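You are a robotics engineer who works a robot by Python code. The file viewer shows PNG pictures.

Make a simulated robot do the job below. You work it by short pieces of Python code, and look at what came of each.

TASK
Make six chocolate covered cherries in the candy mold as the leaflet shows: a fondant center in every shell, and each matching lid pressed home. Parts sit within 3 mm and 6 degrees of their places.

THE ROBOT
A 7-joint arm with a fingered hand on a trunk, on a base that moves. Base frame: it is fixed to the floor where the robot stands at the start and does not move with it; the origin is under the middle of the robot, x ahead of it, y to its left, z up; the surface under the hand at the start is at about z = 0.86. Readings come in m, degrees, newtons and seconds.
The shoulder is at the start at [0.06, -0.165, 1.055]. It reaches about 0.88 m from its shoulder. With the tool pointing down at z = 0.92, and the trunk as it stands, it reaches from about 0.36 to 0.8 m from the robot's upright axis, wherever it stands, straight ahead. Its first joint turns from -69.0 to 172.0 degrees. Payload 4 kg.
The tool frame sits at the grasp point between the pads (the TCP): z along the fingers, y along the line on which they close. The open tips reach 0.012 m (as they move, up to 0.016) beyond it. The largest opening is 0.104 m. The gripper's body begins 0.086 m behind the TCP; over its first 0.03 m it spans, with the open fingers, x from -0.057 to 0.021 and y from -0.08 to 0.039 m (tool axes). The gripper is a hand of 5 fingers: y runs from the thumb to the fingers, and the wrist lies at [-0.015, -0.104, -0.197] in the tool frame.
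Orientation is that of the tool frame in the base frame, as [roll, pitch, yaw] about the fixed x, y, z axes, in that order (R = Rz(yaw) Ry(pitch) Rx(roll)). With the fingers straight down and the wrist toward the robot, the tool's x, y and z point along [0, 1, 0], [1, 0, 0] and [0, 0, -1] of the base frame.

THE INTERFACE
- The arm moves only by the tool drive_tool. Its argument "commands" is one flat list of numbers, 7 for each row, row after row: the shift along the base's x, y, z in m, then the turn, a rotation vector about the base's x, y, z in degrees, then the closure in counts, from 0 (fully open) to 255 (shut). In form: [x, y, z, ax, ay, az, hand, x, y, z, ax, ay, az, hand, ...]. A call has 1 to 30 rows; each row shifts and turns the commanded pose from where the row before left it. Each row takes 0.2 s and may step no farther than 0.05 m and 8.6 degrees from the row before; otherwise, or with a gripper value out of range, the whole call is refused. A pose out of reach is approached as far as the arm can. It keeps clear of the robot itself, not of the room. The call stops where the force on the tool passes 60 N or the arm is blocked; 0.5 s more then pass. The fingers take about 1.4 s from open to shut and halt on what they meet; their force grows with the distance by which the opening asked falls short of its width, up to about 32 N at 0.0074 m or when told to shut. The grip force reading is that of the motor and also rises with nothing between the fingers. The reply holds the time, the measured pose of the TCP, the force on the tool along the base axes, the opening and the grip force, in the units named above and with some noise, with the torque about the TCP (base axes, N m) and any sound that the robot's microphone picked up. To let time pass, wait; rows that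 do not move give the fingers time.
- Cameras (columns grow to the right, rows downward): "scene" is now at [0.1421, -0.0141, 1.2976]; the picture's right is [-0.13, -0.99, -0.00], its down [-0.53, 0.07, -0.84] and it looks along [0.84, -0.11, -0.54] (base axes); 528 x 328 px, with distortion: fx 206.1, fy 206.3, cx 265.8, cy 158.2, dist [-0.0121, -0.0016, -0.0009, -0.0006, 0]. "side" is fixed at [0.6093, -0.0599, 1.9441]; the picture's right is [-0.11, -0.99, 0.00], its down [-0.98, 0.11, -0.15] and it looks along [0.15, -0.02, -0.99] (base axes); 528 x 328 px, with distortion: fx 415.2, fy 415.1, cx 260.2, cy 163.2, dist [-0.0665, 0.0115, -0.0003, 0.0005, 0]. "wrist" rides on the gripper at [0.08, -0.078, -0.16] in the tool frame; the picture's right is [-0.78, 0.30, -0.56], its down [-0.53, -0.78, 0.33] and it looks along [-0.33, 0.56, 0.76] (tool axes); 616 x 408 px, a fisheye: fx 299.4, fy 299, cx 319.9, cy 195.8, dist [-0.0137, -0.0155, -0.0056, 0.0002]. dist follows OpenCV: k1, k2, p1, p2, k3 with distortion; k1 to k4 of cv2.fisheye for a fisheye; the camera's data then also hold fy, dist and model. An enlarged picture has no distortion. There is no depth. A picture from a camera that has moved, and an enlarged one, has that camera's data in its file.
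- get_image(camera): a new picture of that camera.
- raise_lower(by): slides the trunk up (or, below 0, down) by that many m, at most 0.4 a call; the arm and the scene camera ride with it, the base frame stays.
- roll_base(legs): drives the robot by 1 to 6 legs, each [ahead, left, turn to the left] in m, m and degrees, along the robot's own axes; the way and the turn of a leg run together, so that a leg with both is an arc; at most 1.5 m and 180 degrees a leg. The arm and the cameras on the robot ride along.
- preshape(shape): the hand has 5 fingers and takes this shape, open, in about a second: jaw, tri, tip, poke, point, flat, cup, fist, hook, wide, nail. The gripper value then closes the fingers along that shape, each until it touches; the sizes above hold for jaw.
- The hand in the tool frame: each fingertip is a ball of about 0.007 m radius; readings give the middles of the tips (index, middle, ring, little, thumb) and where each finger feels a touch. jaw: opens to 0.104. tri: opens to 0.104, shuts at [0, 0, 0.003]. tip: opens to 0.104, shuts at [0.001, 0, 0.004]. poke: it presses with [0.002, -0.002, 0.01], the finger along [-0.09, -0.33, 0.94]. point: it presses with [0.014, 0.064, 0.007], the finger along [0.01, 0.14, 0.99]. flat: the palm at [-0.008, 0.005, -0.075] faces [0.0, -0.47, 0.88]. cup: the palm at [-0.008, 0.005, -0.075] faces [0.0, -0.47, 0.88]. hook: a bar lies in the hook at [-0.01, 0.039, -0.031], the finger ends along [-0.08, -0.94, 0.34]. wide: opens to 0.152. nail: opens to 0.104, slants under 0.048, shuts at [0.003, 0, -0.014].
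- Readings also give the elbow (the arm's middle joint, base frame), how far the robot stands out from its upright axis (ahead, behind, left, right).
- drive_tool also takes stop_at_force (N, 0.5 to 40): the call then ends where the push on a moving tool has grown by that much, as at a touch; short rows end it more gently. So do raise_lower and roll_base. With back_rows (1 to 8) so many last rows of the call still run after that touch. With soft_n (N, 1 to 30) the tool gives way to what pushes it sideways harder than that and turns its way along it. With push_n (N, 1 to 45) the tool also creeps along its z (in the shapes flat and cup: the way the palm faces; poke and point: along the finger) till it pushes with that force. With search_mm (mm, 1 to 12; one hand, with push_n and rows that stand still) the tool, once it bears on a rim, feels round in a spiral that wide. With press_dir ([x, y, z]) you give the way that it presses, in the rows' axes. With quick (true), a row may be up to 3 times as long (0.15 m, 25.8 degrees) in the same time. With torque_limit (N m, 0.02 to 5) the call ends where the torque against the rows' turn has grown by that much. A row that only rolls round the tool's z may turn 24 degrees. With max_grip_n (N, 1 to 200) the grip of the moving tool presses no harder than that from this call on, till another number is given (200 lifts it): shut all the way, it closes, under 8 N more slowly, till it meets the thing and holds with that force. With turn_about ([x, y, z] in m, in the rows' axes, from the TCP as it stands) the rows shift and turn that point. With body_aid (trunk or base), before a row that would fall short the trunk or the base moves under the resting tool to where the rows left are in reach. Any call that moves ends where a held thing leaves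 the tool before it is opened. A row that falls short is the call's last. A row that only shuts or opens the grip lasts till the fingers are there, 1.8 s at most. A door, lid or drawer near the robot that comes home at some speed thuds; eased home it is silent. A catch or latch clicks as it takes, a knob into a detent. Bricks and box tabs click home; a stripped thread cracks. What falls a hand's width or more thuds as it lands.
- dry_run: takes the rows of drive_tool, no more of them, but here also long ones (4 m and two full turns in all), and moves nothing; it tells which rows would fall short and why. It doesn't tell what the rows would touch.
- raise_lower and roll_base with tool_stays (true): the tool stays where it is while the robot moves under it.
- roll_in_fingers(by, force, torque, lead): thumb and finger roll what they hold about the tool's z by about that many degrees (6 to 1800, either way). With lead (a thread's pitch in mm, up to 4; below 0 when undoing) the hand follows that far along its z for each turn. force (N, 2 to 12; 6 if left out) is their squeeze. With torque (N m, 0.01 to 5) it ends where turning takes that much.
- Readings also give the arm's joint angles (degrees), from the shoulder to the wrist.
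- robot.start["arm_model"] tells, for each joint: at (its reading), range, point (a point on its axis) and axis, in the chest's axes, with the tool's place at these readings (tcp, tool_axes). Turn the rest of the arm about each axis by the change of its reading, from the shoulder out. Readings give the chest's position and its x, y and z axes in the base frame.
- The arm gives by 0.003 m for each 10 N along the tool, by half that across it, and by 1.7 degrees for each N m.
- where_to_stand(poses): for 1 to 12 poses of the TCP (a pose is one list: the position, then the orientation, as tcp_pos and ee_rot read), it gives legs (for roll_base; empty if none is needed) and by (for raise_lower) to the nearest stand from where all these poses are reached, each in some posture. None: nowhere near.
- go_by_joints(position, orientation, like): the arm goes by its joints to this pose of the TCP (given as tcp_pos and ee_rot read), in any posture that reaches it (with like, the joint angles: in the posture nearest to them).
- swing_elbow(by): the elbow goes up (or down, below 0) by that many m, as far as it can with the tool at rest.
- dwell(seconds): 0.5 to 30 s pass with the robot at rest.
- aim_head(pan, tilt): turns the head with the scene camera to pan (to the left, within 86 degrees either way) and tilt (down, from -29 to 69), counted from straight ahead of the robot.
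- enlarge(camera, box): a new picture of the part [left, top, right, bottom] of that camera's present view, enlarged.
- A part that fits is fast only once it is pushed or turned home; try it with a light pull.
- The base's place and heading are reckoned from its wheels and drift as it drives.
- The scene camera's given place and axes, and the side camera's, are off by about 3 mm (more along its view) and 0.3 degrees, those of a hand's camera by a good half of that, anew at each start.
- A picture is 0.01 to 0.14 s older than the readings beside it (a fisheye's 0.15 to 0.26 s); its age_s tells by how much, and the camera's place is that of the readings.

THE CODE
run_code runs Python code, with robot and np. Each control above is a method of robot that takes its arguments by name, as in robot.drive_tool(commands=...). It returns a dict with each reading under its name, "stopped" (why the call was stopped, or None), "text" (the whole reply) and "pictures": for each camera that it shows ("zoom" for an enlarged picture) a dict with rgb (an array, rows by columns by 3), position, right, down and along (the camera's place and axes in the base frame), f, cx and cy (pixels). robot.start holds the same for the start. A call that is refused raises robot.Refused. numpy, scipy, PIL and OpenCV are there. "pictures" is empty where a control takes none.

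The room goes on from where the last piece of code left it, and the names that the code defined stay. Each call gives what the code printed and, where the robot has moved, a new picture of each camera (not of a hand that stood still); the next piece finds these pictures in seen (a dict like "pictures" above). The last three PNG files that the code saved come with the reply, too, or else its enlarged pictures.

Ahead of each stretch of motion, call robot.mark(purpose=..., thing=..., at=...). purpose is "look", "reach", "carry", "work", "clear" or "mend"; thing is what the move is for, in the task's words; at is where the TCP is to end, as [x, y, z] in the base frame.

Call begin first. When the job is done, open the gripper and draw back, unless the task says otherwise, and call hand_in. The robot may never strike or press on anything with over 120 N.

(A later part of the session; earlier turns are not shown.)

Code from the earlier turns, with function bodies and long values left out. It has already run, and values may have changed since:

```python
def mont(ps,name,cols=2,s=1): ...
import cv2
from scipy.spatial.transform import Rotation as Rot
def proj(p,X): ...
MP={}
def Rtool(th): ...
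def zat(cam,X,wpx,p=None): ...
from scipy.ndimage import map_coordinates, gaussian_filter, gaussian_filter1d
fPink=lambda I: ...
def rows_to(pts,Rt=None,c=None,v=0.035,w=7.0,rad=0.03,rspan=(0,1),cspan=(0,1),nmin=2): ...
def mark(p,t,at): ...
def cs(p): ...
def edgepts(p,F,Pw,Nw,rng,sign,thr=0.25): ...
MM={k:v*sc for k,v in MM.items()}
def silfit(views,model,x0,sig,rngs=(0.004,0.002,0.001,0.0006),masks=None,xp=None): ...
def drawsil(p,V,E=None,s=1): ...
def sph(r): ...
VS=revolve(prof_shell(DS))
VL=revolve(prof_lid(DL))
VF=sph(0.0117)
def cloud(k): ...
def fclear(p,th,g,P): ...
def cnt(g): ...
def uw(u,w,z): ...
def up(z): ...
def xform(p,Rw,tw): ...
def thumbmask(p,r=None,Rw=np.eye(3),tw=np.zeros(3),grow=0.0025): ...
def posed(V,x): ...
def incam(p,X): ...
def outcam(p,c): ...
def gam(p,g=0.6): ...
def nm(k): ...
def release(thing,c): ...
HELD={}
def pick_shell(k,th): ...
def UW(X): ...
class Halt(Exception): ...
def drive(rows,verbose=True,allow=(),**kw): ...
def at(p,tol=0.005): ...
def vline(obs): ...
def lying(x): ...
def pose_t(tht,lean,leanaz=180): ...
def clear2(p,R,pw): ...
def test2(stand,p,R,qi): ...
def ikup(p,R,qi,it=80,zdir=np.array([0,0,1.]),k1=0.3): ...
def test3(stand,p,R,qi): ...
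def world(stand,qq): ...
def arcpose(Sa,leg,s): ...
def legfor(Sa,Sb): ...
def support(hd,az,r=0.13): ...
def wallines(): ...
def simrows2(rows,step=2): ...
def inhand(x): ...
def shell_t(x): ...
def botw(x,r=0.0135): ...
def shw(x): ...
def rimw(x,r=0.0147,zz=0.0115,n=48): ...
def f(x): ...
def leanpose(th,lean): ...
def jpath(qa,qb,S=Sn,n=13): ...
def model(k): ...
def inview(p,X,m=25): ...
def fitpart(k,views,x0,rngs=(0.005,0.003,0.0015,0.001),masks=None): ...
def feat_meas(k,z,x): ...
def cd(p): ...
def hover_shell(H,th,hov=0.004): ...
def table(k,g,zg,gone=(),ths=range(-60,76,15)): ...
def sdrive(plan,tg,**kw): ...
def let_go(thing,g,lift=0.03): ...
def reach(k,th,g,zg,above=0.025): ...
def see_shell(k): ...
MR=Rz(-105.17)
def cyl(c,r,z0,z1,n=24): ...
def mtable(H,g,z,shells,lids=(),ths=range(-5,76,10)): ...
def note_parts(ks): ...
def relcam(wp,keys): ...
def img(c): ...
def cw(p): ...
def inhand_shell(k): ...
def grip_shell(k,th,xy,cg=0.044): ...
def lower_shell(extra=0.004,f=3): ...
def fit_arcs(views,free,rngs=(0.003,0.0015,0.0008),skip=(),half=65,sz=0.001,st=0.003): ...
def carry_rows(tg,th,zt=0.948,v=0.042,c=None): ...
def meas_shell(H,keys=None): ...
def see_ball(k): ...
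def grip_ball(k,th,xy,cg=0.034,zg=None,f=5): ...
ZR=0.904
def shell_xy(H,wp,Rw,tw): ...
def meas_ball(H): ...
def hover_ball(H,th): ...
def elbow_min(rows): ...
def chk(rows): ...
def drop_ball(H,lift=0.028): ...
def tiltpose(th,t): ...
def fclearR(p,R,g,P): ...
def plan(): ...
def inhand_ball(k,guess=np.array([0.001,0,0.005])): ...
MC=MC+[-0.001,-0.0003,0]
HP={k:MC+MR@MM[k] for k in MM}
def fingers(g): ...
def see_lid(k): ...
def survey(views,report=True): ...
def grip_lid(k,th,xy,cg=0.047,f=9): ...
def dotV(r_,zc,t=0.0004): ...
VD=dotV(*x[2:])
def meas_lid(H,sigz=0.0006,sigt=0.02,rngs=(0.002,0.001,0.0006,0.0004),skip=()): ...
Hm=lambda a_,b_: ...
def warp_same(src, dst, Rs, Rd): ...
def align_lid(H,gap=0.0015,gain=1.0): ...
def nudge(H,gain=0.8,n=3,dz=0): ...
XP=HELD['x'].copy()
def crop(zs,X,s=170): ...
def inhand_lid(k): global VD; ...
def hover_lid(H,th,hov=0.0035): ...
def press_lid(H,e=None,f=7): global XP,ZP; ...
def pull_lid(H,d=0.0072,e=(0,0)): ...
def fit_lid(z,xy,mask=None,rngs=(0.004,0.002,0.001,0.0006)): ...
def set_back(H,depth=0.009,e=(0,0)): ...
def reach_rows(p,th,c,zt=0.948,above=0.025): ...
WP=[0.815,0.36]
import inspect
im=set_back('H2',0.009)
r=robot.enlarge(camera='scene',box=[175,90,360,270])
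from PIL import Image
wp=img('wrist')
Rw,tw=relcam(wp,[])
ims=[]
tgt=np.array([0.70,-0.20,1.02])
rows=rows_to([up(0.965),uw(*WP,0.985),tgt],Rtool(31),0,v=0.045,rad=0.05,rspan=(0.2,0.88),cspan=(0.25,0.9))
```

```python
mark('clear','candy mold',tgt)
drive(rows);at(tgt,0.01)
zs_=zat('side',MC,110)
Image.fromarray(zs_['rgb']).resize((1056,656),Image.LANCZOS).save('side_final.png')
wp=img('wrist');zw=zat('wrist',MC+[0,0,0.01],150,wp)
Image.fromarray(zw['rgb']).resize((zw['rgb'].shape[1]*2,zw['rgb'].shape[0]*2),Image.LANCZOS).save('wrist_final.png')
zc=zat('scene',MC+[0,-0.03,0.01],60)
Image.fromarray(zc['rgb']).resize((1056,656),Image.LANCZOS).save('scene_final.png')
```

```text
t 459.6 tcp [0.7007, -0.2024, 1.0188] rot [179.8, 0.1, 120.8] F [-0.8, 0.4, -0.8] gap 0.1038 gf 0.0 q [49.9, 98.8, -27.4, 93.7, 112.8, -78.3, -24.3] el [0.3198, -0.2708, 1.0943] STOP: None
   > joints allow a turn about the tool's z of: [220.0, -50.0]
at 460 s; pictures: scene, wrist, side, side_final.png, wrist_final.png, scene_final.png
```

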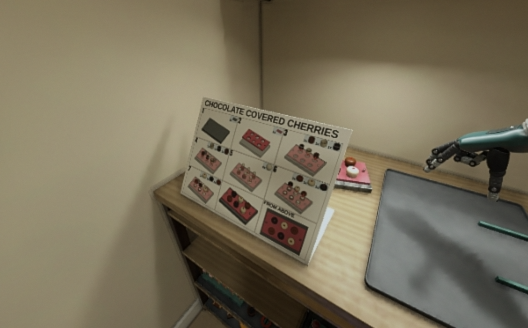

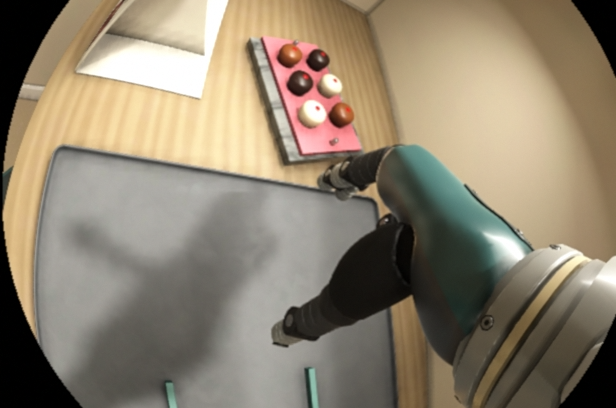

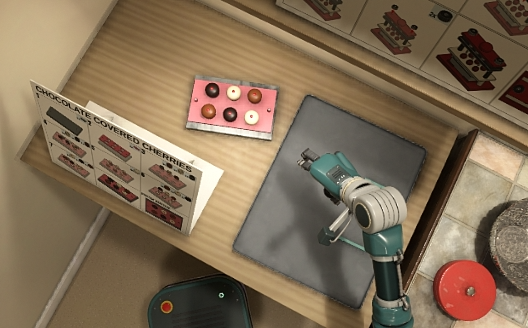

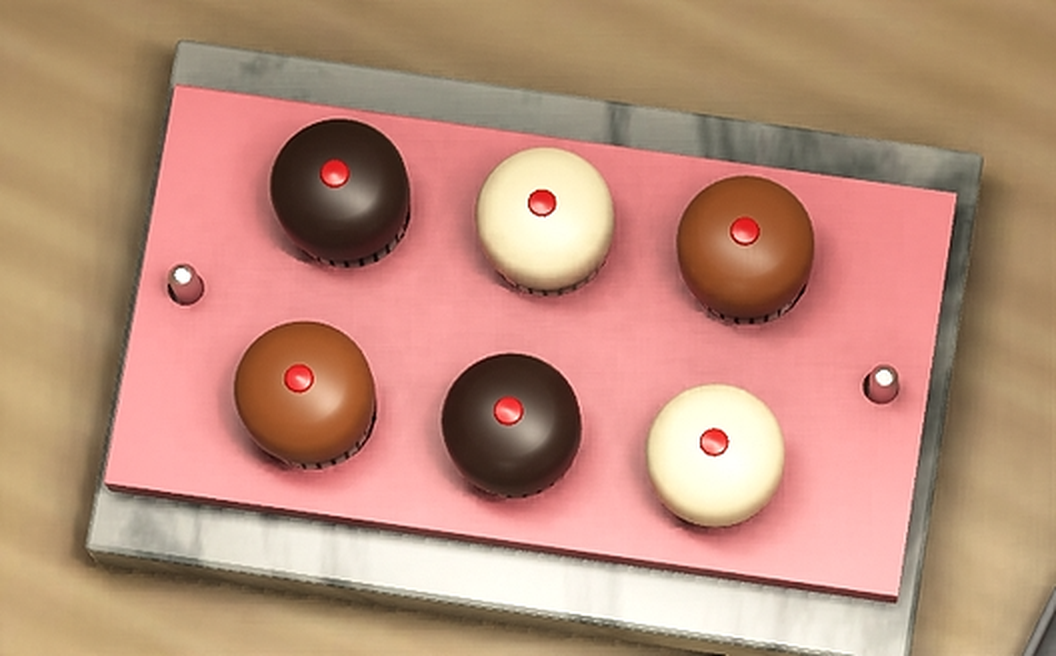

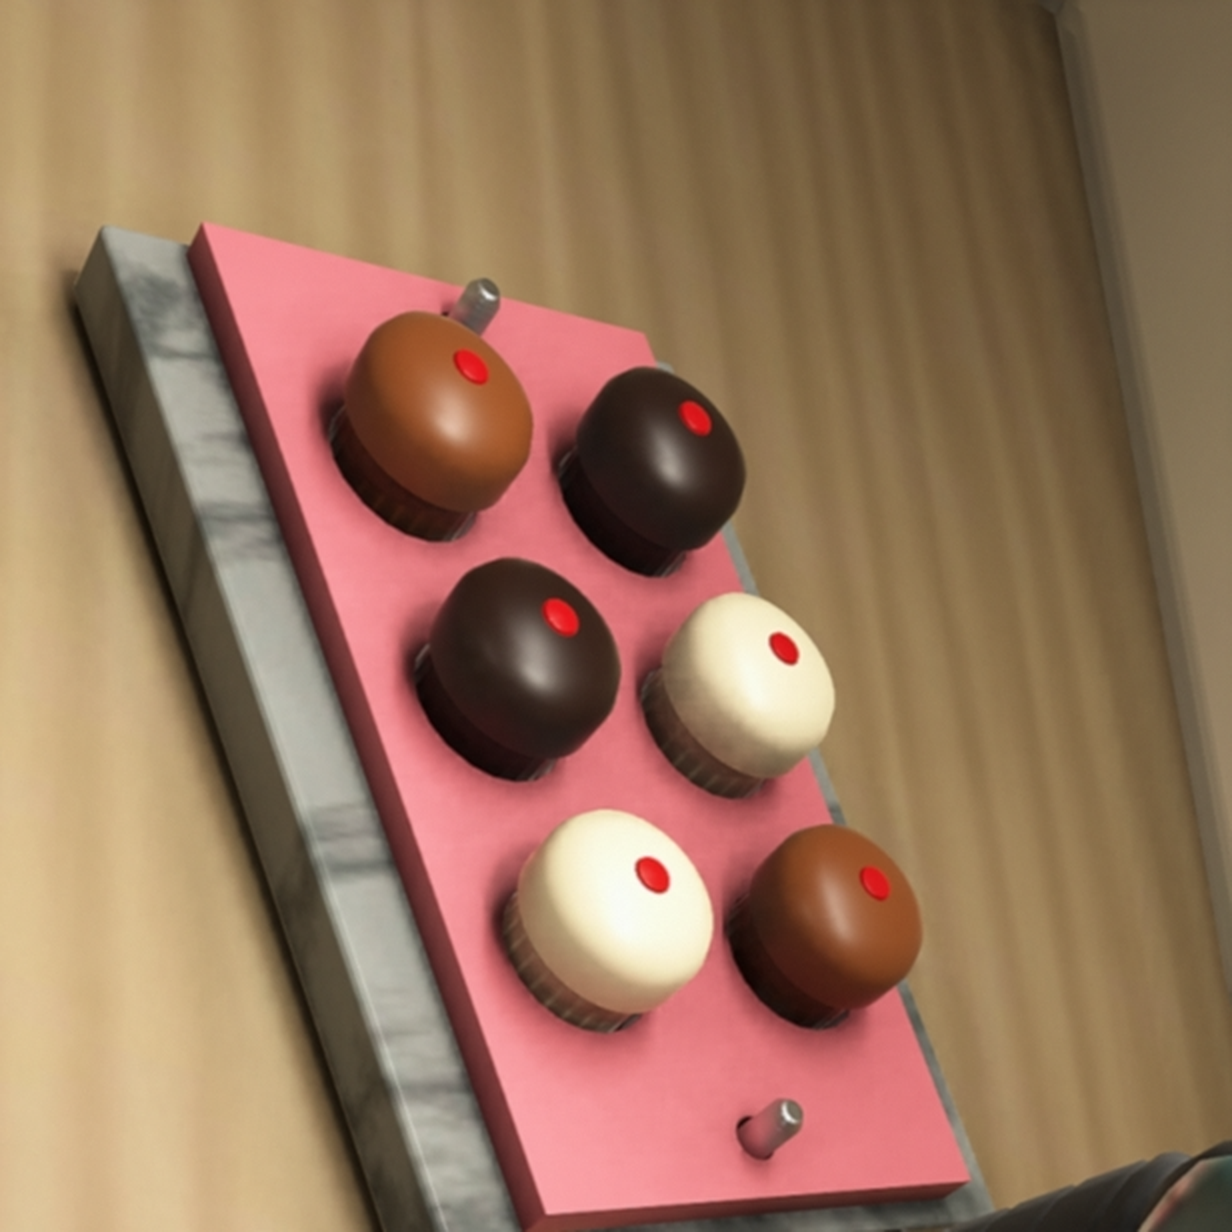

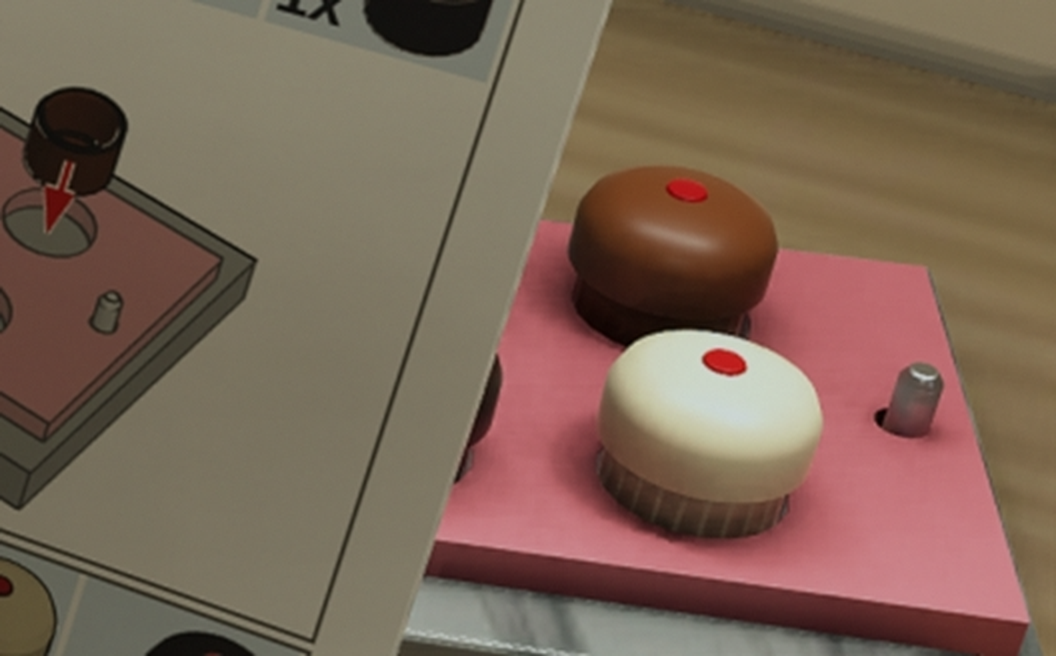

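```python
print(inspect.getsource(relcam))
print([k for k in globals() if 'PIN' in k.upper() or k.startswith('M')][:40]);print(HP)
wp=img('wrist');sp=img('side')
def dotpx(z,X,rad=40):
    u,v=proj(z,X);im=z['rgb'].astype(float);yy,xx=np.mgrid[:im.shape[0],:im.shape[1]]
    m=(im[...,0]>120)&(im[...,0]>2.6*im[...,1])&(im[...,2]>0.6*im[...,1])&(im[...,1]<85)&((xx-u)**2+(yy-v)**2<rad**2)
    m=cv2.morphologyEx(m.astype(np.uint8),cv2.MORPH_CLOSE,np.ones((3,3),np.uint8))
    cs_,_=cv2.findContours(m,cv2.RETR_EXTERNAL,cv2.CHAIN_APPROX_NONE);c=max(cs_,key=lambda c:cv2.contourArea(cv2.convexHull(c)))
    Mo=cv2.moments(cv2.convexHull(c));return np.array([Mo['m10']/Mo['m00'],Mo['m01']/Mo['m00']])
def ray_(z,p):
    d=np.array(z['right'])*(p[0]-z['cx'])/z['f']+np.array(z['down'])*(p[1]-z['cy'])/z['f']+np.array(z['along']);return np.array(z['position']),d/np.linalg.norm(d)
def tri_(rs):
    A=sum(np.eye(3)-np.outer(d,d) for o,d in rs);b=sum((np.eye(3)-np.outer(d,d))@o for o,d in rs);return np.linalg.solve(A,b)
zS=cs(zat('side',MC+[0,0,0.01],110,sp));zW=cw(zat('wrist',MC+[0,0,0.01],150,wp))
D={}
for H in sorted(k for k in HP if k.startswith('H')):
    X=np.r_[HP[H][:2],0.899+0.0178]
    D[H]=tri_([ray_(z,dotpx(z,X,22)) for z in (zS,zW)])
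    print(H,((D[H]-X)*1e3).round(2))
```

```text
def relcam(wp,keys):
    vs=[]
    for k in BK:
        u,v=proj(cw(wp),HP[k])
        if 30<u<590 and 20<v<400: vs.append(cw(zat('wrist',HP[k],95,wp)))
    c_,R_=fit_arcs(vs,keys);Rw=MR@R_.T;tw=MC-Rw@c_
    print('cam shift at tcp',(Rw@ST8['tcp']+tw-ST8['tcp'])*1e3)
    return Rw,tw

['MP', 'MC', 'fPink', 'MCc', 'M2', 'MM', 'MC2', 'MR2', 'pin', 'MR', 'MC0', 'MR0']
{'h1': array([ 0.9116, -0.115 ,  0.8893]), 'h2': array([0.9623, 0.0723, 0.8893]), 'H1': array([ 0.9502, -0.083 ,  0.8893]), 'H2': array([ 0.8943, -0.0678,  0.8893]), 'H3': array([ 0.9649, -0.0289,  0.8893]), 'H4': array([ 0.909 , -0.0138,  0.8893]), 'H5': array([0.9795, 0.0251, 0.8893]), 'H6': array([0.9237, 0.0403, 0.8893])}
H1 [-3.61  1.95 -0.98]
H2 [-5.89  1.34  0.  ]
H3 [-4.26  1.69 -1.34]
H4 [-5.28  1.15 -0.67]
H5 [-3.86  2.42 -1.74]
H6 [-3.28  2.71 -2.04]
at 460 s; pictures: 1393_zoom.png, 1394_zoom.png
```

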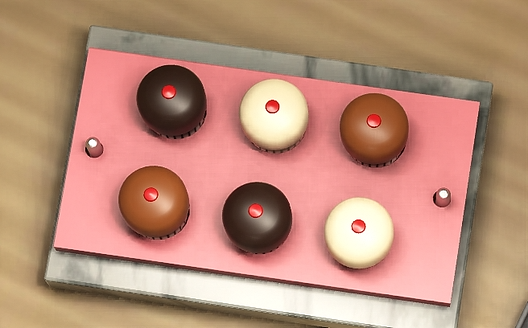

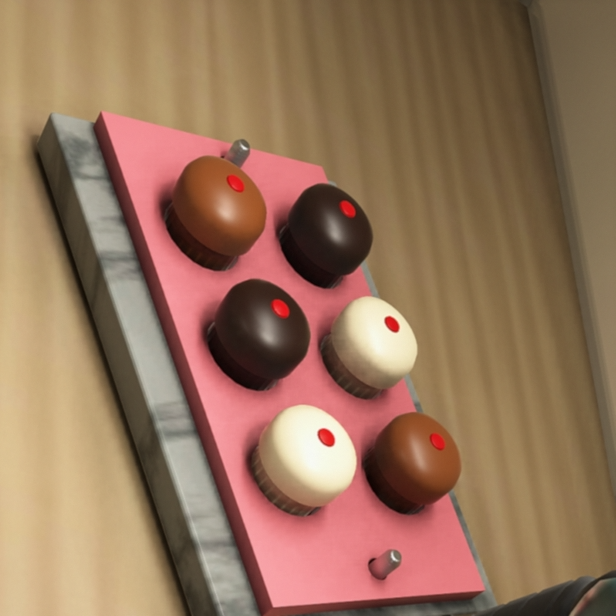

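```python
def cropup(z,p,h=16,s=12):
    u,v=int(p[0]),int(p[1]);im=z['rgb'][v-h:v+h,u-h:u+h]
    return cv2.resize(im,None,fx=s,fy=s,interpolation=cv2.INTER_CUBIC)
PS={'h2':(93.3,142.0),'h1':(443.3,192.0)};PW={'h2':(242.3,144.3),'h1':(394.3,555.0)}
# refine the side view by the bright flat top of the pin
for k,p in PS.items():
    im=zS['rgb'].astype(float).min(2);yy,xx=np.mgrid[:im.shape[0],:im.shape[1]]
    w=np.clip(im-190,0,None)*((xx-p[0])**2+(yy-p[1])**2<36);PS[k]=((w*xx).sum()/w.sum(),(w*yy).sum()/w.sum())
print(PS)
P={k:tri_([ray_(zS,PS[k]),ray_(zW,PW[k])]) for k in PS}
for k in P: print(k,P[k],((P[k]-HP[k])[:2]*1e3).round(2))
c=(P['h1']+P['h2'])[:2]/2;e=(P['h2']-P['h1'])[:2];print('pin spacing',np.linalg.norm(e));e/=np.linalg.norm(e);n=np.array([e[1],-e[0]])
c0=(HP['h1']+HP['h2'])[:2]/2;e0=(HP['h2']-HP['h1'])[:2];e0/=np.linalg.norm(e0);n0=np.array([e0[1],-e0[0]])
for H in D:
    a=np.array([(D[H][:2]-c)@e,(D[H][:2]-c)@n]);b=np.array([(HP[H][:2]-c0)@e0,(HP[H][:2]-c0)@n0])
    print(H,(a*1e3).round(1),(b*1e3).round(1),'diff',((a-b)*1e3).round(2),round(np.linalg.norm(a-b)*1e3,2))
tiles=[]
for z,PP in ((zS,PS),(zW,PW)):
    for k in ('h2','h1'):
        p=PP[k];t=cropup(z,p).copy();q=((np.array(p)-np.array([int(p[0]),int(p[1])])+16+0.5)*12).astype(int);cv2.circle(t,tuple(int(v) for v in q),3,(0,255,0),-1);tiles.append(t)
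Image.fromarray(np.hstack(tiles)).save('a.png')
```

```text
{'h2': (np.float64(92.23692946058091), np.float64(142.57302904564315)), 'h1': (np.float64(443.04900718208705), np.float64(193.75876637093367))}
h2 [0.956  0.0735 0.8997] [-6.29  1.23]
h1 [ 0.9042 -0.1142  0.9025] [-7.36  0.8 ]
pin spacing 0.19469823210949863
H1 [-54.1  32.1] [-56.  29.] diff [1.9  3.11] 3.64
H2 [-55.6 -27.9] [-56. -29.] diff [0.42 1.08] 1.16
H3 [ 1.5 31.2] [ 0. 29.] diff [1.47 2.29] 2.72
H4 [  0.4 -27.5] [ -0. -29.] diff [0.41 1.45] 1.51
H5 [58.3 31.2] [56. 29.] diff [2.28 2.22] 3.18
H6 [ 58.5 -26.2] [ 56. -29.] diff [2.44 2.7 ] 3.65
at 460 s; pictures: a.png
```

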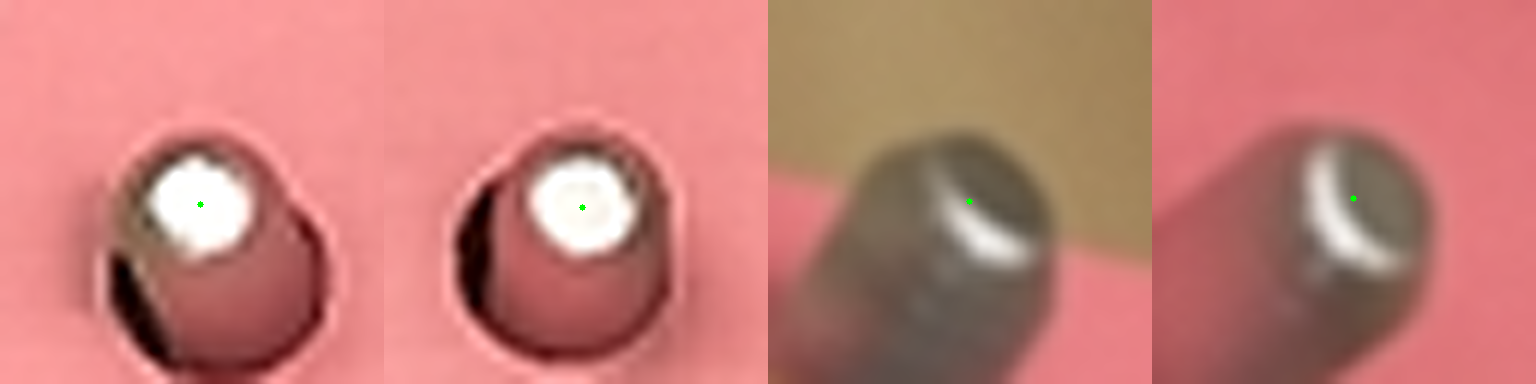

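```python
print(MP if np.size(MP)<20 else type(MP))
zS=cs(zat('side',MC+[0,0,0.0],104,sp));zW=cw(zat('wrist',MC+[0,0,0.005],165,wp))
Image.fromarray(zS['rgb']).resize((1584,984),Image.LANCZOS).save('a.png')
print(MR)
```

```text
{'c1': array([ 0.8696, -0.1906,  0.8795]), 'c2': array([ 0.8215, -0.2944,  0.8778]), 'c3': array([ 0.6245, -0.2015,  0.8777]), 'c4': array([ 0.6725, -0.0978,  0.8796]), 'h1': array([ 0.8344, -0.2369,  0.8785]), 'h2': array([ 0.6598, -0.1549,  0.8797]), 'H1': array([ 0.8096, -0.1936,  0.8791]), 'H2': array([ 0.7853, -0.2457,  0.8785]), 'H3': array([ 0.7593, -0.1699,  0.8791]), 'H4': array([ 0.735 , -0.222 ,  0.8785]), 'H5': array([ 0.709 , -0.1463,  0.8794]), 'H6': array([ 0.6847, -0.1983,  0.8785])}
[[-0.2617  0.9652  0.    ]
 [-0.9652 -0.2617  0.    ]
 [ 0.      0.      1.    ]]
at 460 s; pictures: a.png
```

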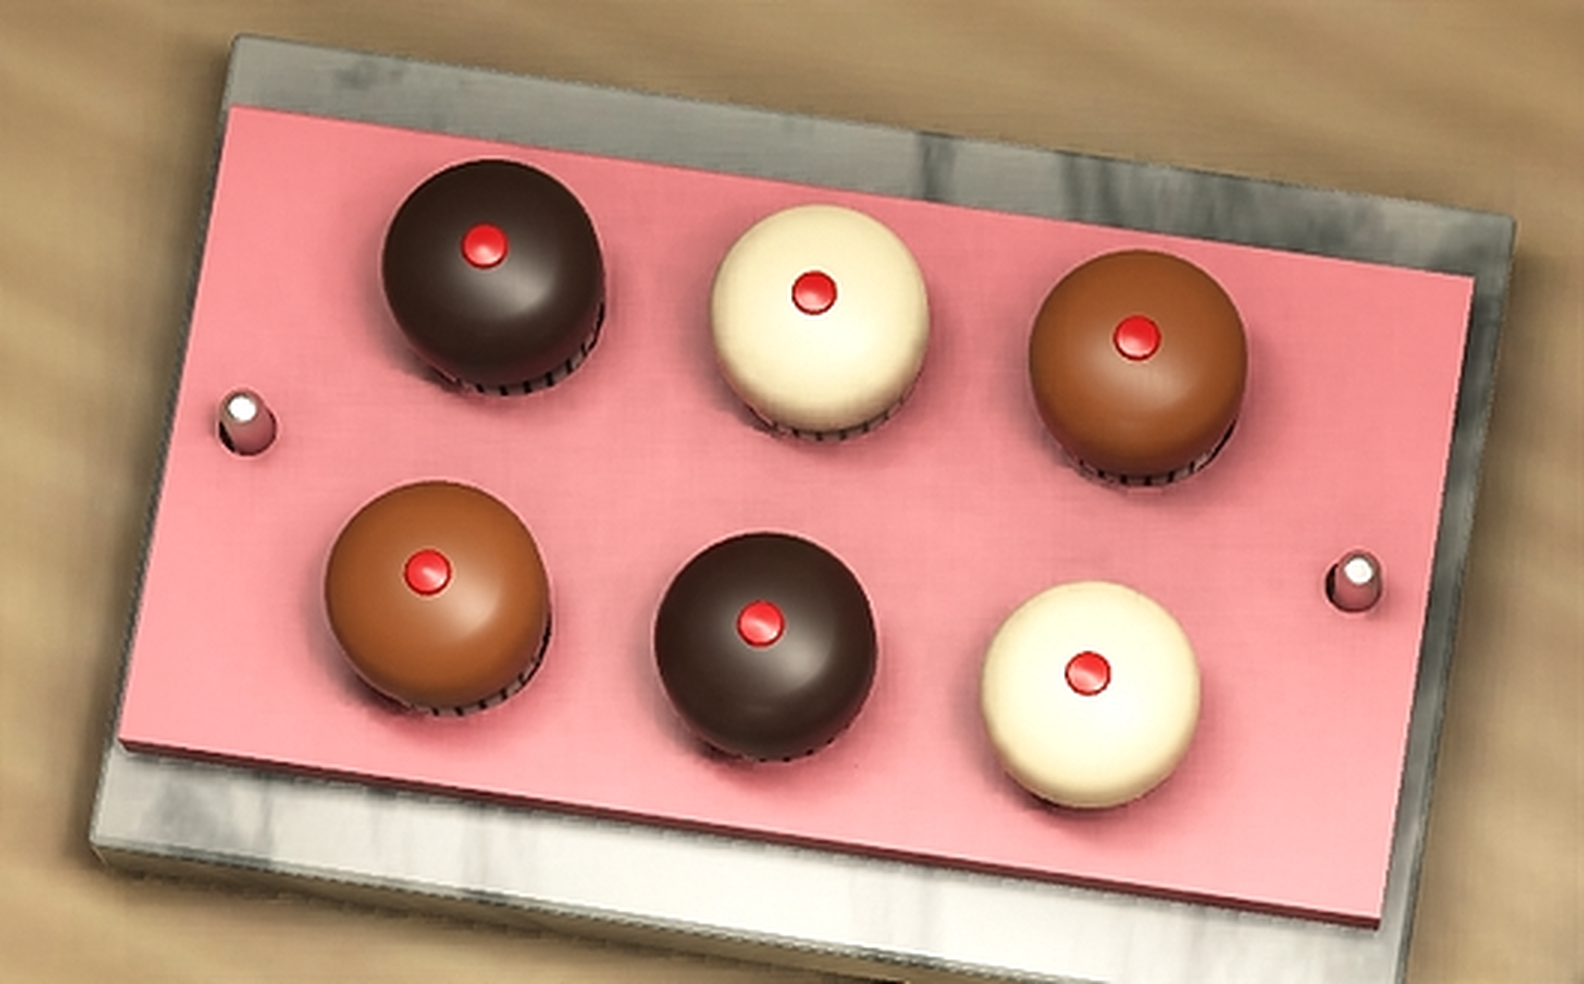

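```python
import scipy.optimize as so
LA,LB=0.110,0.058
def edge_data(z,rng):
    F=gaussian_filter(fPink(z['rgb'].astype(float)),0.7);out=[]
    for ax,sg,L0,L1 in ((0,1,LA,LB),(0,-1,LA,LB),(1,1,LB,LA),(1,-1,LB,LA)):
        t=np.linspace(-L1*0.93,L1*0.93,50);Pm=np.zeros((50,3));Pm[:,ax]=sg*L0;Pm[:,1-ax]=t;N=np.zeros((50,3));N[:,ax]=sg
        E,ok=edgepts(z,F,MC+Pm@MR.T,N@MR.T,rng,-1)
        for X in E[ok]: out.append(np.r_[proj(z,X),ax,sg])
    return np.array(out)
def adj(z,x):
    R_=Rot.from_rotvec(x[3:6]).as_matrix();return xform(z,R_,MC+x[:3]-R_@MC)
def onmold(z,uv,h=0):
    d=np.outer((uv[:,0]-z['cx'])/z['f'],z['right'])+np.outer((uv[:,1]-z['cy'])/z['f'],z['down'])+z['along']
    o=(z['position']-MC)@MR;d=d@MR;return o+d*((h-o[2])/d[:,2])[:,None]
views=[zS,zW];x=np.zeros(14)
for rng in (0.008,0.003,0.0012):
    dat=[edge_data(adj(z,x[6*i:6*i+6]),rng) for i,z in enumerate(views)]
    def f(x):
        r=[]
        for i,(z,d) in enumerate(zip(views,dat)):
            Y=onmold(adj(z,x[6*i:6*i+6]),d[:,:2]);ax=d[:,2].astype(int)
            r.append((Y[np.arange(len(Y)),ax]*d[:,3]-np.where(ax==0,LA+x[12],LB+x[13]))*1e3/0.3)
        r.append(x/np.array([.01,.01,.004,.005,.005,.02]*2+[.001,.001]));return np.concatenate(r)
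    s=so.least_squares(f,x,loss='cauchy',f_scale=max(1,rng*600),x_scale=1e-3);x=s.x
    print(rng,(x*1e3).round(2),np.median(np.abs(s.fun))*0.3,[len(d) for d in dat])
vS,vW=adj(zS,x[:6]),adj(zW,x[6:12])
def pinV(a,b,h):
    an=np.linspace(0,2*np.pi,40,endpoint=False);c=np.c_[np.cos(an),np.sin(an),0*an]
    return MC+(np.vstack([c*0.004,c*0.004+[0,0,h-0.0025],c*0.0025+[0,0,h]])+[a,b,0])@MR.T
DM={}
for H in sorted(k for k in HP if k.startswith('H')):
    X=np.r_[HP[H][:2],0.899+0.0178];pS=dotpx(vS,X,14);pW=dotpx(vW,X,18)
    Y=(tri_([ray_(vS,pS),ray_(vW,pW)])-MC)@MR;Y2=onmold(vS,pS[None],0.0275)[0];DM[H]=Y
    print(H,'tri',((Y-MM[H])*1e3).round(2),'side only',((Y2-MM[H])*1e3).round(2))
tiles=[]
for z in (vS,vW):
    for k in ('h2','h1'):
        p=proj(z,HP[k]+[0,0,0.006]);print(k,p);tiles.append(cropup(z,p,24,8))
Image.fromarray(np.hstack(tiles)).save('a.png')
```

```text
0.008 [  2.78  -1.59 -20.6  -31.54   4.42 -11.78  10.26   4.83  -5.12  11.     4.15   8.17  -2.1   -2.27] 0.0907495058631025 [169, 176]
0.003 [ -3.1   -1.88  -1.42  -5.65  -3.14 -13.27   1.98   1.27   1.96   5.14  -0.74   3.87   0.16  -0.58] 0.07744060263581432 [146, 168]
0.0012 [ -3.08  -1.89  -1.5   -2.91  -1.88 -12.96   1.79   1.22   2.16   5.47   0.25   3.66   0.18  -0.62] 0.10578552764969884 [145, 167]
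Traceback (most recent call last):
  File "code201", line 32, in <module>
    X=np.r_[HP[H][:2],0.899+0.0178];pS=dotpx(vS,X,14);pW=dotpx(vW,X,18)
                                       ~~~~~^^^^^^^^^
  File "code197", line 8, in dotpx
    cs_,_=cv2.findContours(m,cv2.RETR_EXTERNAL,cv2.CHAIN_APPROX_NONE);c=max(cs_,key=lambda c:cv2.contourArea(cv2.convexHull(c)))
                                                                        ~~~^^^^^^^^^^^^^^^^^^^^^^^^^^^^^^^^^^^^^^^^^^^^^^^^^^^^^
ValueError: max() iterable argument is empty
at 460 s; pictures: none, as the robot has not moved
```

```python
cor=(np.array([[232,106],[1473,278],[1380,918],[120,739]])+0.5)/3-0.5
Y=onmold(zS,cor);print((Y*1e3).round(2))
print('sides',[round(np.linalg.norm(Y[i]-Y[(i+1)%4])*1e3,2) for i in range(4)])
Image.fromarray(zW['rgb']).resize((1232,1232),Image.LANCZOS).save('a.png')
```

```text
[[-113.42   46.3     0.  ]
 [ 106.69   50.06    0.  ]
 [ 108.49  -65.7     0.  ]
 [-111.64  -69.19    0.  ]]
sides [np.float64(220.15), np.float64(115.77), np.float64(220.16), np.float64(115.5)]
at 460 s; pictures: a.png
```

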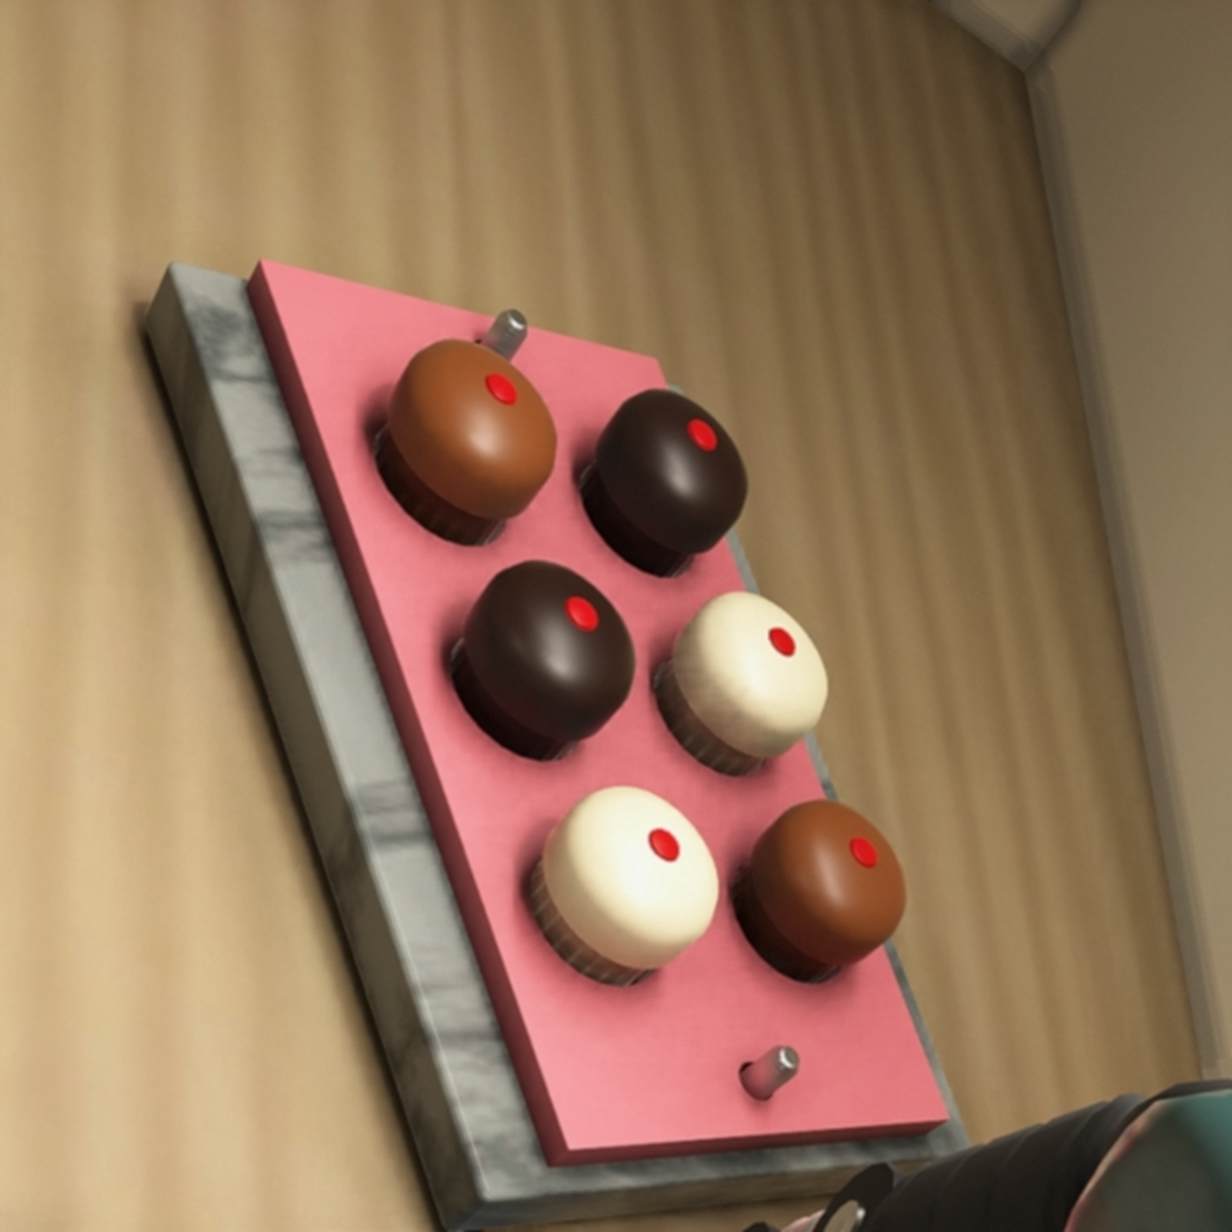

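```python
corW=(np.array([[263,260],[657,358],[949,1120],[569,1149]])+0.5)/2-0.5
CS_=np.array([[-LA,LB],[LA,LB],[LA,-LB],[-LA,-LB]]);CW_=np.array([[-LA,-LB],[-LA,LB],[LA,LB],[LA,-LB]])
sig=np.array([.02,.02,.006,.005,.005,.04]*2+[.001,.001])
x=so.least_squares(lambda x:np.r_[((onmold(adj(zS,x[:6]),cor)[:,:2]-CS_)/3e-4).ravel(),((onmold(adj(zW,x[6:12]),corW)[:,:2]-CW_)/3e-4).ravel(),x/sig],np.zeros(14),x_scale=1e-3).x
print((x*1e3).round(2))
for rng in (0.0015,0.001):
    dat=[edge_data(adj(z,x[6*i:6*i+6]),rng) for i,z in enumerate(views)]
    def f(x):
        r=[]
        for i,(z,d) in enumerate(zip(views,dat)):
            Y=onmold(adj(z,x[6*i:6*i+6]),d[:,:2]);ax=d[:,2].astype(int)
            r.append((Y[np.arange(len(Y)),ax]*d[:,3]-np.where(ax==0,LA+x[12],LB+x[13]))*1e3/0.3)
        r.append(x/sig);return np.concatenate(r)
    s=so.least_squares(f,x,loss='cauchy',f_scale=1,x_scale=1e-3);x=s.x
    print(rng,(x*1e3).round(2),np.median(np.abs(s.fun))*0.3,[len(d) for d in dat])
vS,vW=adj(zS,x[:6]),adj(zW,x[6:12])
DM={}
for H in sorted(k for k in HP if k.startswith('H')):
    X=np.r_[HP[H][:2],0.899+0.0178];pS=dotpx(vS,X,14);pW=dotpx(vW,X,18)
    Y=(tri_([ray_(vS,pS),ray_(vW,pW)])-MC)@MR;Y2=onmold(vS,pS[None],0.0275)[0];DM[H]=Y
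    print(H,'tri',((Y-MM[H])*1e3).round(2),'side only',((Y2-MM[H])*1e3).round(2))
tiles=[];CEN={}
for j,z in enumerate((vS,vW)):
    for k in ('h2','h1'):
        p=proj(z,HP[k]+[0,0,0.008]);CEN[j,k]=p.astype(int);print(k,p);tiles.append(cropup(z,p,16,12))
Image.fromarray(np.hstack(tiles)).save('a.png')
```

```text
[  8.57  -5.04  -0.01  -0.64  -2.66 -16.3   -0.77   0.75   4.08  -5.28  -3.61  -2.09   0.     0.  ]
0.0015 [  9.35  -5.21  -2.92   9.18  -3.3  -13.     1.2    1.02   2.62   2.17  -2.39   1.38   0.2   -0.27] 0.09621448537629196 [200, 169]
0.001 [  9.38  -5.2   -3.02   7.99  -3.85 -13.32   0.99   1.02   2.79   1.94  -2.73   1.25   0.17  -0.25] 0.0819980355603739 [200, 167]
H1 tri [-0.69  1.33 27.56] side only [-0.43  1.55 27.5 ]
H2 tri [-0.11  0.74 27.19] side only [ 0.49  1.16 27.5 ]
H3 tri [ 0.34  0.18 28.33] side only [ 0.3   0.51 27.5 ]
H4 tri [ 0.15  0.02 28.11] side only [ 0.12  0.24 27.5 ]
H5 tri [-0.8   0.7  28.01] side only [-0.81  0.95 27.5 ]
H6 tri [-0.87  0.96 28.04] side only [-0.9   1.18 27.5 ]
h2 [ 79.8706 138.1421]
h1 [450.4675 190.3664]
h2 [252.6645 165.8554]
h1 [388.2199 531.291 ]
at 460 s; pictures: a.png
```

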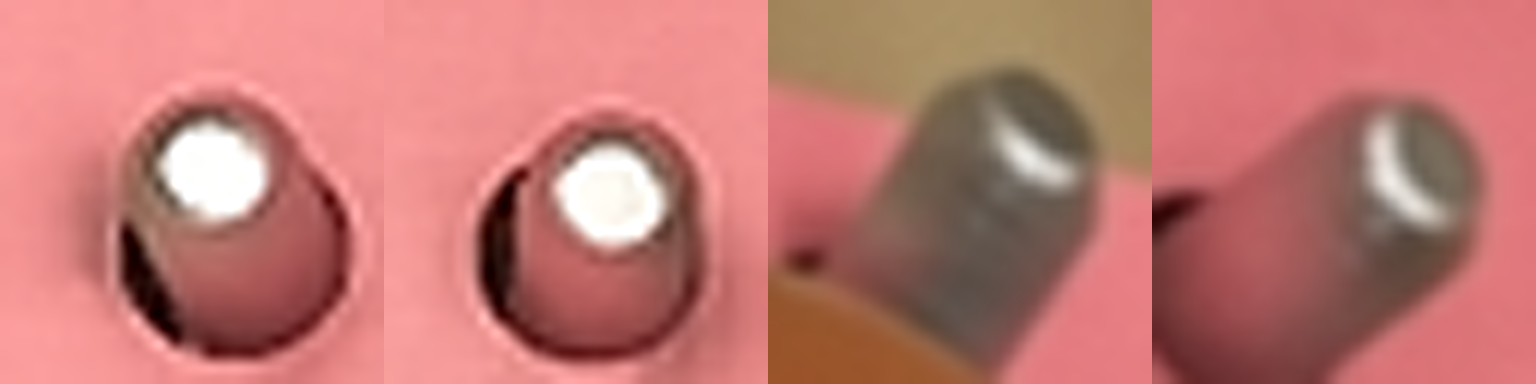

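```python
TP={(0,'h2'):(214,171),(0,'h1'):(227,194),(1,'h2'):(277,128),(1,'h1'):(273,163)}
PO={}
for k in ('h2','h1'):
    rs=[ray_(z,CEN[j,k]-16+(np.array(TP[j,k])+0.5)/12-0.5) for j,z in enumerate((vS,vW))]
    PO[k]=(tri_(rs)-MC)@MR-MM[k];print(k,(PO[k]*1e3).round(2))
for H in DM:
    t=(MM[H][0]+0.097)/0.194;off=DM[H][:2]-MM[H][:2]-(PO['h2']*(1-t)+PO['h1']*t)[:2]
    print(H,'from its place on the slab',(off*1e3).round(2),round(np.linalg.norm(off)*1e3,2))
```

```text
h2 [ 1.22 -0.26 13.38]
h1 [ 1.1  -0.97 13.05]
H1 from its place on the slab [-1.81  2.15] 2.81
H2 from its place on the slab [-1.23  1.56] 1.98
H3 from its place on the slab [-0.82  0.79] 1.14
H4 from its place on the slab [-1.01  0.64] 1.2
H5 from its place on the slab [-1.99  1.1 ] 2.27
H6 from its place on the slab [-2.06  1.36] 2.47
at 460 s; pictures: none, as the robot has not moved
```

```python
def adjlike(z,i): return adj(z,x_cal[6*i:6*i+6])
x_cal=x.copy();ims=[];LM={}
for H in sorted(DM):
    B=np.r_[HP[H][:2],0.899]
    a=adjlike(cs(zat('side',B+[-0.009,0.005,0.008],70,sp)),0);b=adjlike(cw(zat('wrist',B+[0,0,0.008],70,wp)),1)
    y,inf=silfit([a,b,a,b],lambda y:[posed(VL,y),posed(VL,y),posed(VD,y),posed(VD,y)],[*B,0,0],[.003,.003,0.002,0.02,0.02],rngs=(0.002,0.0012,0.0008))
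    m_=(y[:3]-MC)@MR-MM[H];LM[H]=m_;t=(MM[H][0]+0.097)/0.194;off=m_[:2]-(PO['h2']*(1-t)+PO['h1']*t)[:2]
    print(H,'in hole',(m_*1e3).round(2),'tilt',np.degrees(y[3:]).round(1),'on slab',(off*1e3).round(2),round(np.linalg.norm(off)*1e3,2),inf['inl'],inf['n'])
    if H in('H1','H2'):
        ims+= [drawsil(a,[posed(VL,y),posed(VD,y)],inf['E'][0],1),drawsil(b,[posed(VL,y),posed(VD,y)],inf['E'][1],1)]
for i,m_ in enumerate(ims[:2]): Image.fromarray(np.asarray(m_).astype(np.uint8)).save(f'b{i}.png')
for nm_,V in (('VS',VS),('VF',VF),('VL',VL)):
    r_=np.linalg.norm(V[:,:2],axis=1);print(nm_,'rmax',r_.max().round(4),'z',V[:,2].min().round(4),V[:,2].max().round(4))
import glob,os
fl=sorted(glob.glob('*_zoom.png'));print(os.getcwd(),len(fl),fl[:3],fl[-3:])
```

```text
H1 in hole [-0.35  0.09 10.07] tilt [0.2 1. ] on slab [-1.48  0.91] 1.74 357 480
H2 in hole [ 0.02 -0.7  10.23] tilt [ 0.5 -0.4] on slab [-1.11  0.12] 1.12 447 480
H3 in hole [ 0.06  0.68 10.02] tilt [ 0.1 -0.3] on slab [-1.1  1.3] 1.7 429 480
H4 in hole [ 0.33 -0.5  10.19] tilt [0.6 0.6] on slab [-0.83  0.11] 0.84 296 480
H5 in hole [-0.61  0.08 10.  ] tilt [0.6 0.9] on slab [-1.8   0.49] 1.86 283 480
H6 in hole [-0.62  0.23 10.3 ] tilt [0.4 0.9] on slab [-1.82  0.63] 1.92 373 480
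VS rmax 0.0159 z 0.0 0.023
VF rmax 0.0117 z -0.0117 0.0117
VL rmax 0.0189 z 0.0 0.0175
/workdir/runs/start0 0 [] []
at 460 s; pictures: b0.png, b1.png
```

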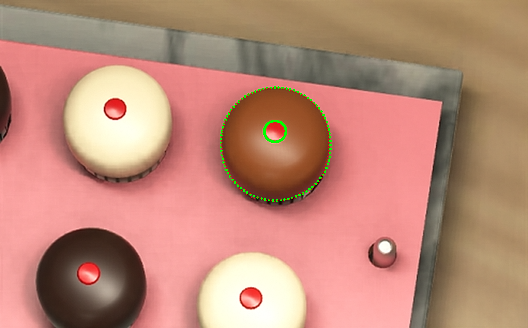

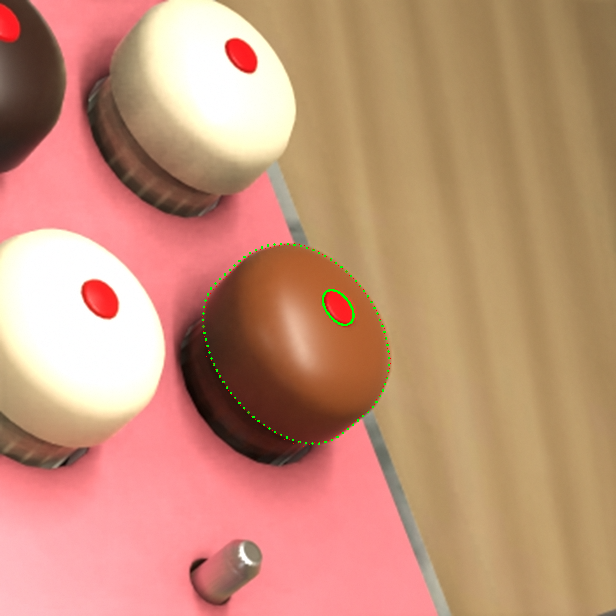

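```python
print(sorted(os.listdir('.'))[:60])
def isv(v): return isinstance(v,dict) and 'rgb' in v
for k,v in list(globals().items()):
    if isv(v): print('view',k,v['rgb'].shape,np.round(v['position'],3),round(float(v['f'])))
    elif isinstance(v,(list,tuple)) and len(v) and all(isv(q) for q in v): print('views',k,len(v),np.round(v[0]['position'],3),round(float(v[0]['f'])))
    elif isinstance(v,dict) and len(v) and all(isv(q) for q in v.values()): print('dict',k,list(v)[:8],np.round(list(v.values())[0]['position'],3))
```

```text
['.link', '.mark', '.new', '.shown', 'a.png', 'b.png', 'b0.png', 'b1.png', 'c.png', 'd.png', 'leaf.png', 'now.json', 'pics', 'printed.txt', 's.png', 'scene_final.png', 'side_final.png', 'w.png', 'wrist_final.png']
dict seen ['scene', 'wrist', 'side'] [0.374 0.223 1.297]
view z1 (328, 528, 3) [ 0.609 -0.06   1.944] 1644
view z2 (616, 616, 3) [ 0.509 -0.239  1.048] 880
view z3 (328, 528, 3) [ 0.609 -0.06   1.944] 801
views ps 4 [ 0.142 -0.014  1.298] 2684
dict Z ['side_slab', 'side_mold', 'scene_slab', 'scene_mold'] [ 0.609 -0.06   1.944]
view a (328, 528, 3) [ 0.612 -0.066  1.944] 3106
view b (616, 616, 3) [ 0.59  -0.172  1.182] 2290
dict S0 ['scene', 'wrist', 'side'] [ 0.142 -0.014  1.298]
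view w0 (408, 616, 3) [0.429 0.053 1.275] 299
view z (616, 616, 3) [ 0.59  -0.172  1.182] 960
view ZL1 (328, 528, 3) [ 0.609 -0.06   1.944] 1291
view ZL2 (328, 528, 3) [ 0.142 -0.014  1.298] 563
views ZS 3 [ 0.611 -0.055  1.942] 3494
views ps2 4 [ 0.609 -0.06   1.944] 4283
views ps3 4 [0.429 0.053 1.275] 2298
view zc (328, 528, 3) [0.374 0.223 1.297] 1799
dict LIB [('Sw1_0', 'side'), ('Sw1_0', 'scene'), ('Sm1_0', 'side'), ('Sm1_0', 'scene'), ('Sm2_0', 'side'), ('Sm2_0', 'scene'), ('Sw2_0', 'side'), ('Sw2_0', 'scene')] [ 0.609 -0.06   1.944]
view w1 (408, 616, 3) [ 0.343 -0.466  1.23 ] 299
view ZSH (328, 528, 3) [ 0.141 -0.017  1.296] 673
view ZSW (616, 616, 3) [ 0.343 -0.466  1.23 ] 284
view w2 (408, 616, 3) [ 0.632 -0.197  1.23 ] 299
view ZH_scene (328, 528, 3) [0.384 0.227 1.296] 809
view ZH_side (328, 528, 3) [ 0.609 -0.06   1.944] 2184
view ZH_w (616, 616, 3) [ 0.656 -0.208  1.036] 734
view pp (328, 528, 3) [ 0.609 -0.06   1.944] 415
view wp (408, 616, 3) [ 0.592 -0.173  1.178] 299
view w3 (408, 616, 3) [ 0.649 -0.226  1.077] 299
view b3 (328, 528, 3) [0.383 0.227 1.296] 206
view bp (328, 528, 3) [0.381 0.226 1.506] 206
view ap (328, 528, 3) [ 0.609 -0.06   1.944] 415
views pz 4 [ 0.655 -0.21   1.083] 2298
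views ps0 2 [ 0.138 -0.01   1.297] 1358
views wv 1 [ 0.506 -0.202  1.344] 1248
views sv 2 [ 0.613 -0.056  1.942] 2714
view ss (328, 528, 3) [ 0.612 -0.057  1.945] 1690
views vs 1 [ 0.613 -0.056  1.942] 1347
view p2 (328, 528, 3) [ 0.139 -0.01   1.297] 1349
view sd0 (328, 528, 3) [ 0.613 -0.056  1.942] 415
view dz (328, 528, 3) [ 0.611 -0.053  1.942] 569
views SV_M 2 [ 0.613 -0.056  1.942] 2710
view zs (616, 616, 3) [ 0.789 -0.034  1.11 ] 1576
view zsd (328, 528, 3) [ 0.613 -0.056  1.942] 4341
view ZA (328, 528, 3) [ 0.609 -0.06   1.944] 514
view ZB (328, 528, 3) [0.381 0.227 1.296] 364
view z4 (328, 528, 3) [ 0.609 -0.06   1.944] 800
view za (616, 616, 3) [ 0.509 -0.239  1.048] 504
view zw (616, 616, 3) [ 0.592 -0.173  1.178] 1068
view za1 (328, 528, 3) [ 0.609 -0.06   1.944] 1775
view ZAc (328, 528, 3) [ 0.613 -0.056  1.942] 514
view ZW1 (328, 528, 3) [0.381 0.227 1.296] 610
view ZW2 (616, 616, 3) [ 0.509 -0.239  1.048] 292
view ZW3 (328, 528, 3) [0.381 0.227 1.296] 397
view zsh (328, 528, 3) [ 0.139 -0.01   1.297] 673
view zsw (616, 616, 3) [ 0.344 -0.462  1.232] 284
view zwc (616, 616, 3) [ 0.507 -0.238  1.049] 880
view pc (408, 616, 3) [0.87  0.052 1.084] 299
view ZD (328, 528, 3) [0.381 0.228 1.294] 286
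view p_ (408, 616, 3) [0.812 0.046 1.064] 299
view v1 (328, 528, 3) [0.377 0.229 1.507] 3010
view v2 (616, 616, 3) [ 0.506 -0.202  1.344] 2298
dict TRAYV ['a', 'b', 'c'] [ 0.613 -0.056  1.942]
view v1b (328, 528, 3) [0.377 0.229 1.507] 3010
view zb (328, 528, 3) [ 0.613 -0.056  1.942] 1438
view VA (616, 616, 3) [1.004 0.17  1.164] 1522
view dd (328, 528, 3) [ 0.613 -0.056  1.942] 415
view VB (616, 616, 3) [1.109 0.215 1.012] 903
view VC (616, 616, 3) [1.146 0.213 0.974] 1039
dict VHI ['wm', 'w', 's', 'w1', 'w2', 'w3', 's1', 's2'] [ 0.533 -0.207  1.365]
view dside (328, 528, 3) [ 0.609 -0.06   1.944] 415
dict V1 ['Sw1', 'Sm1', 'F2', 'F3', 'Lw2', 'F4', 'F5', 'Lw1'] [ 0.533 -0.205  1.156]
view zm (616, 616, 3) [ 0.533 -0.205  1.156] 795
view zd (328, 528, 3) [ 0.613 -0.056  1.942] 1977
view z_ (616, 616, 3) [0.812 0.046 1.064] 1447
views VRIM 5 [0.581 0.035 1.066] 982
view ZSM (328, 528, 3) [ 0.611 -0.055  1.942] 2180
views ZS2 3 [ 0.611 -0.056  1.942] 3494
view zp (616, 616, 3) [ 0.724 -0.319  1.04 ] 1238
view zn (616, 616, 3) [0.87  0.052 1.084] 1239
view ZP (616, 616, 3) [ 0.79  -0.034  1.079] 1280
view VLD (616, 616, 3) [ 0.528 -0.298  1.063] 725
view ZPULL (616, 616, 3) [ 0.79  -0.035  1.084] 1279
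view zs_ (328, 528, 3) [ 0.609 -0.06   1.944] 1977
view sp (328, 528, 3) [ 0.609 -0.06   1.944] 415
view zS (328, 528, 3) [ 0.607 -0.057  1.948] 2096
view zW (616, 616, 3) [ 0.59  -0.172  1.18 ] 960
views views 2 [ 0.607 -0.057  1.948] 2096
view vS (328, 528, 3) [ 0.612 -0.066  1.944] 2096
view vW (616, 616, 3) [ 0.59  -0.172  1.182] 960
at 460 s; pictures: none, as the robot has not moved
```

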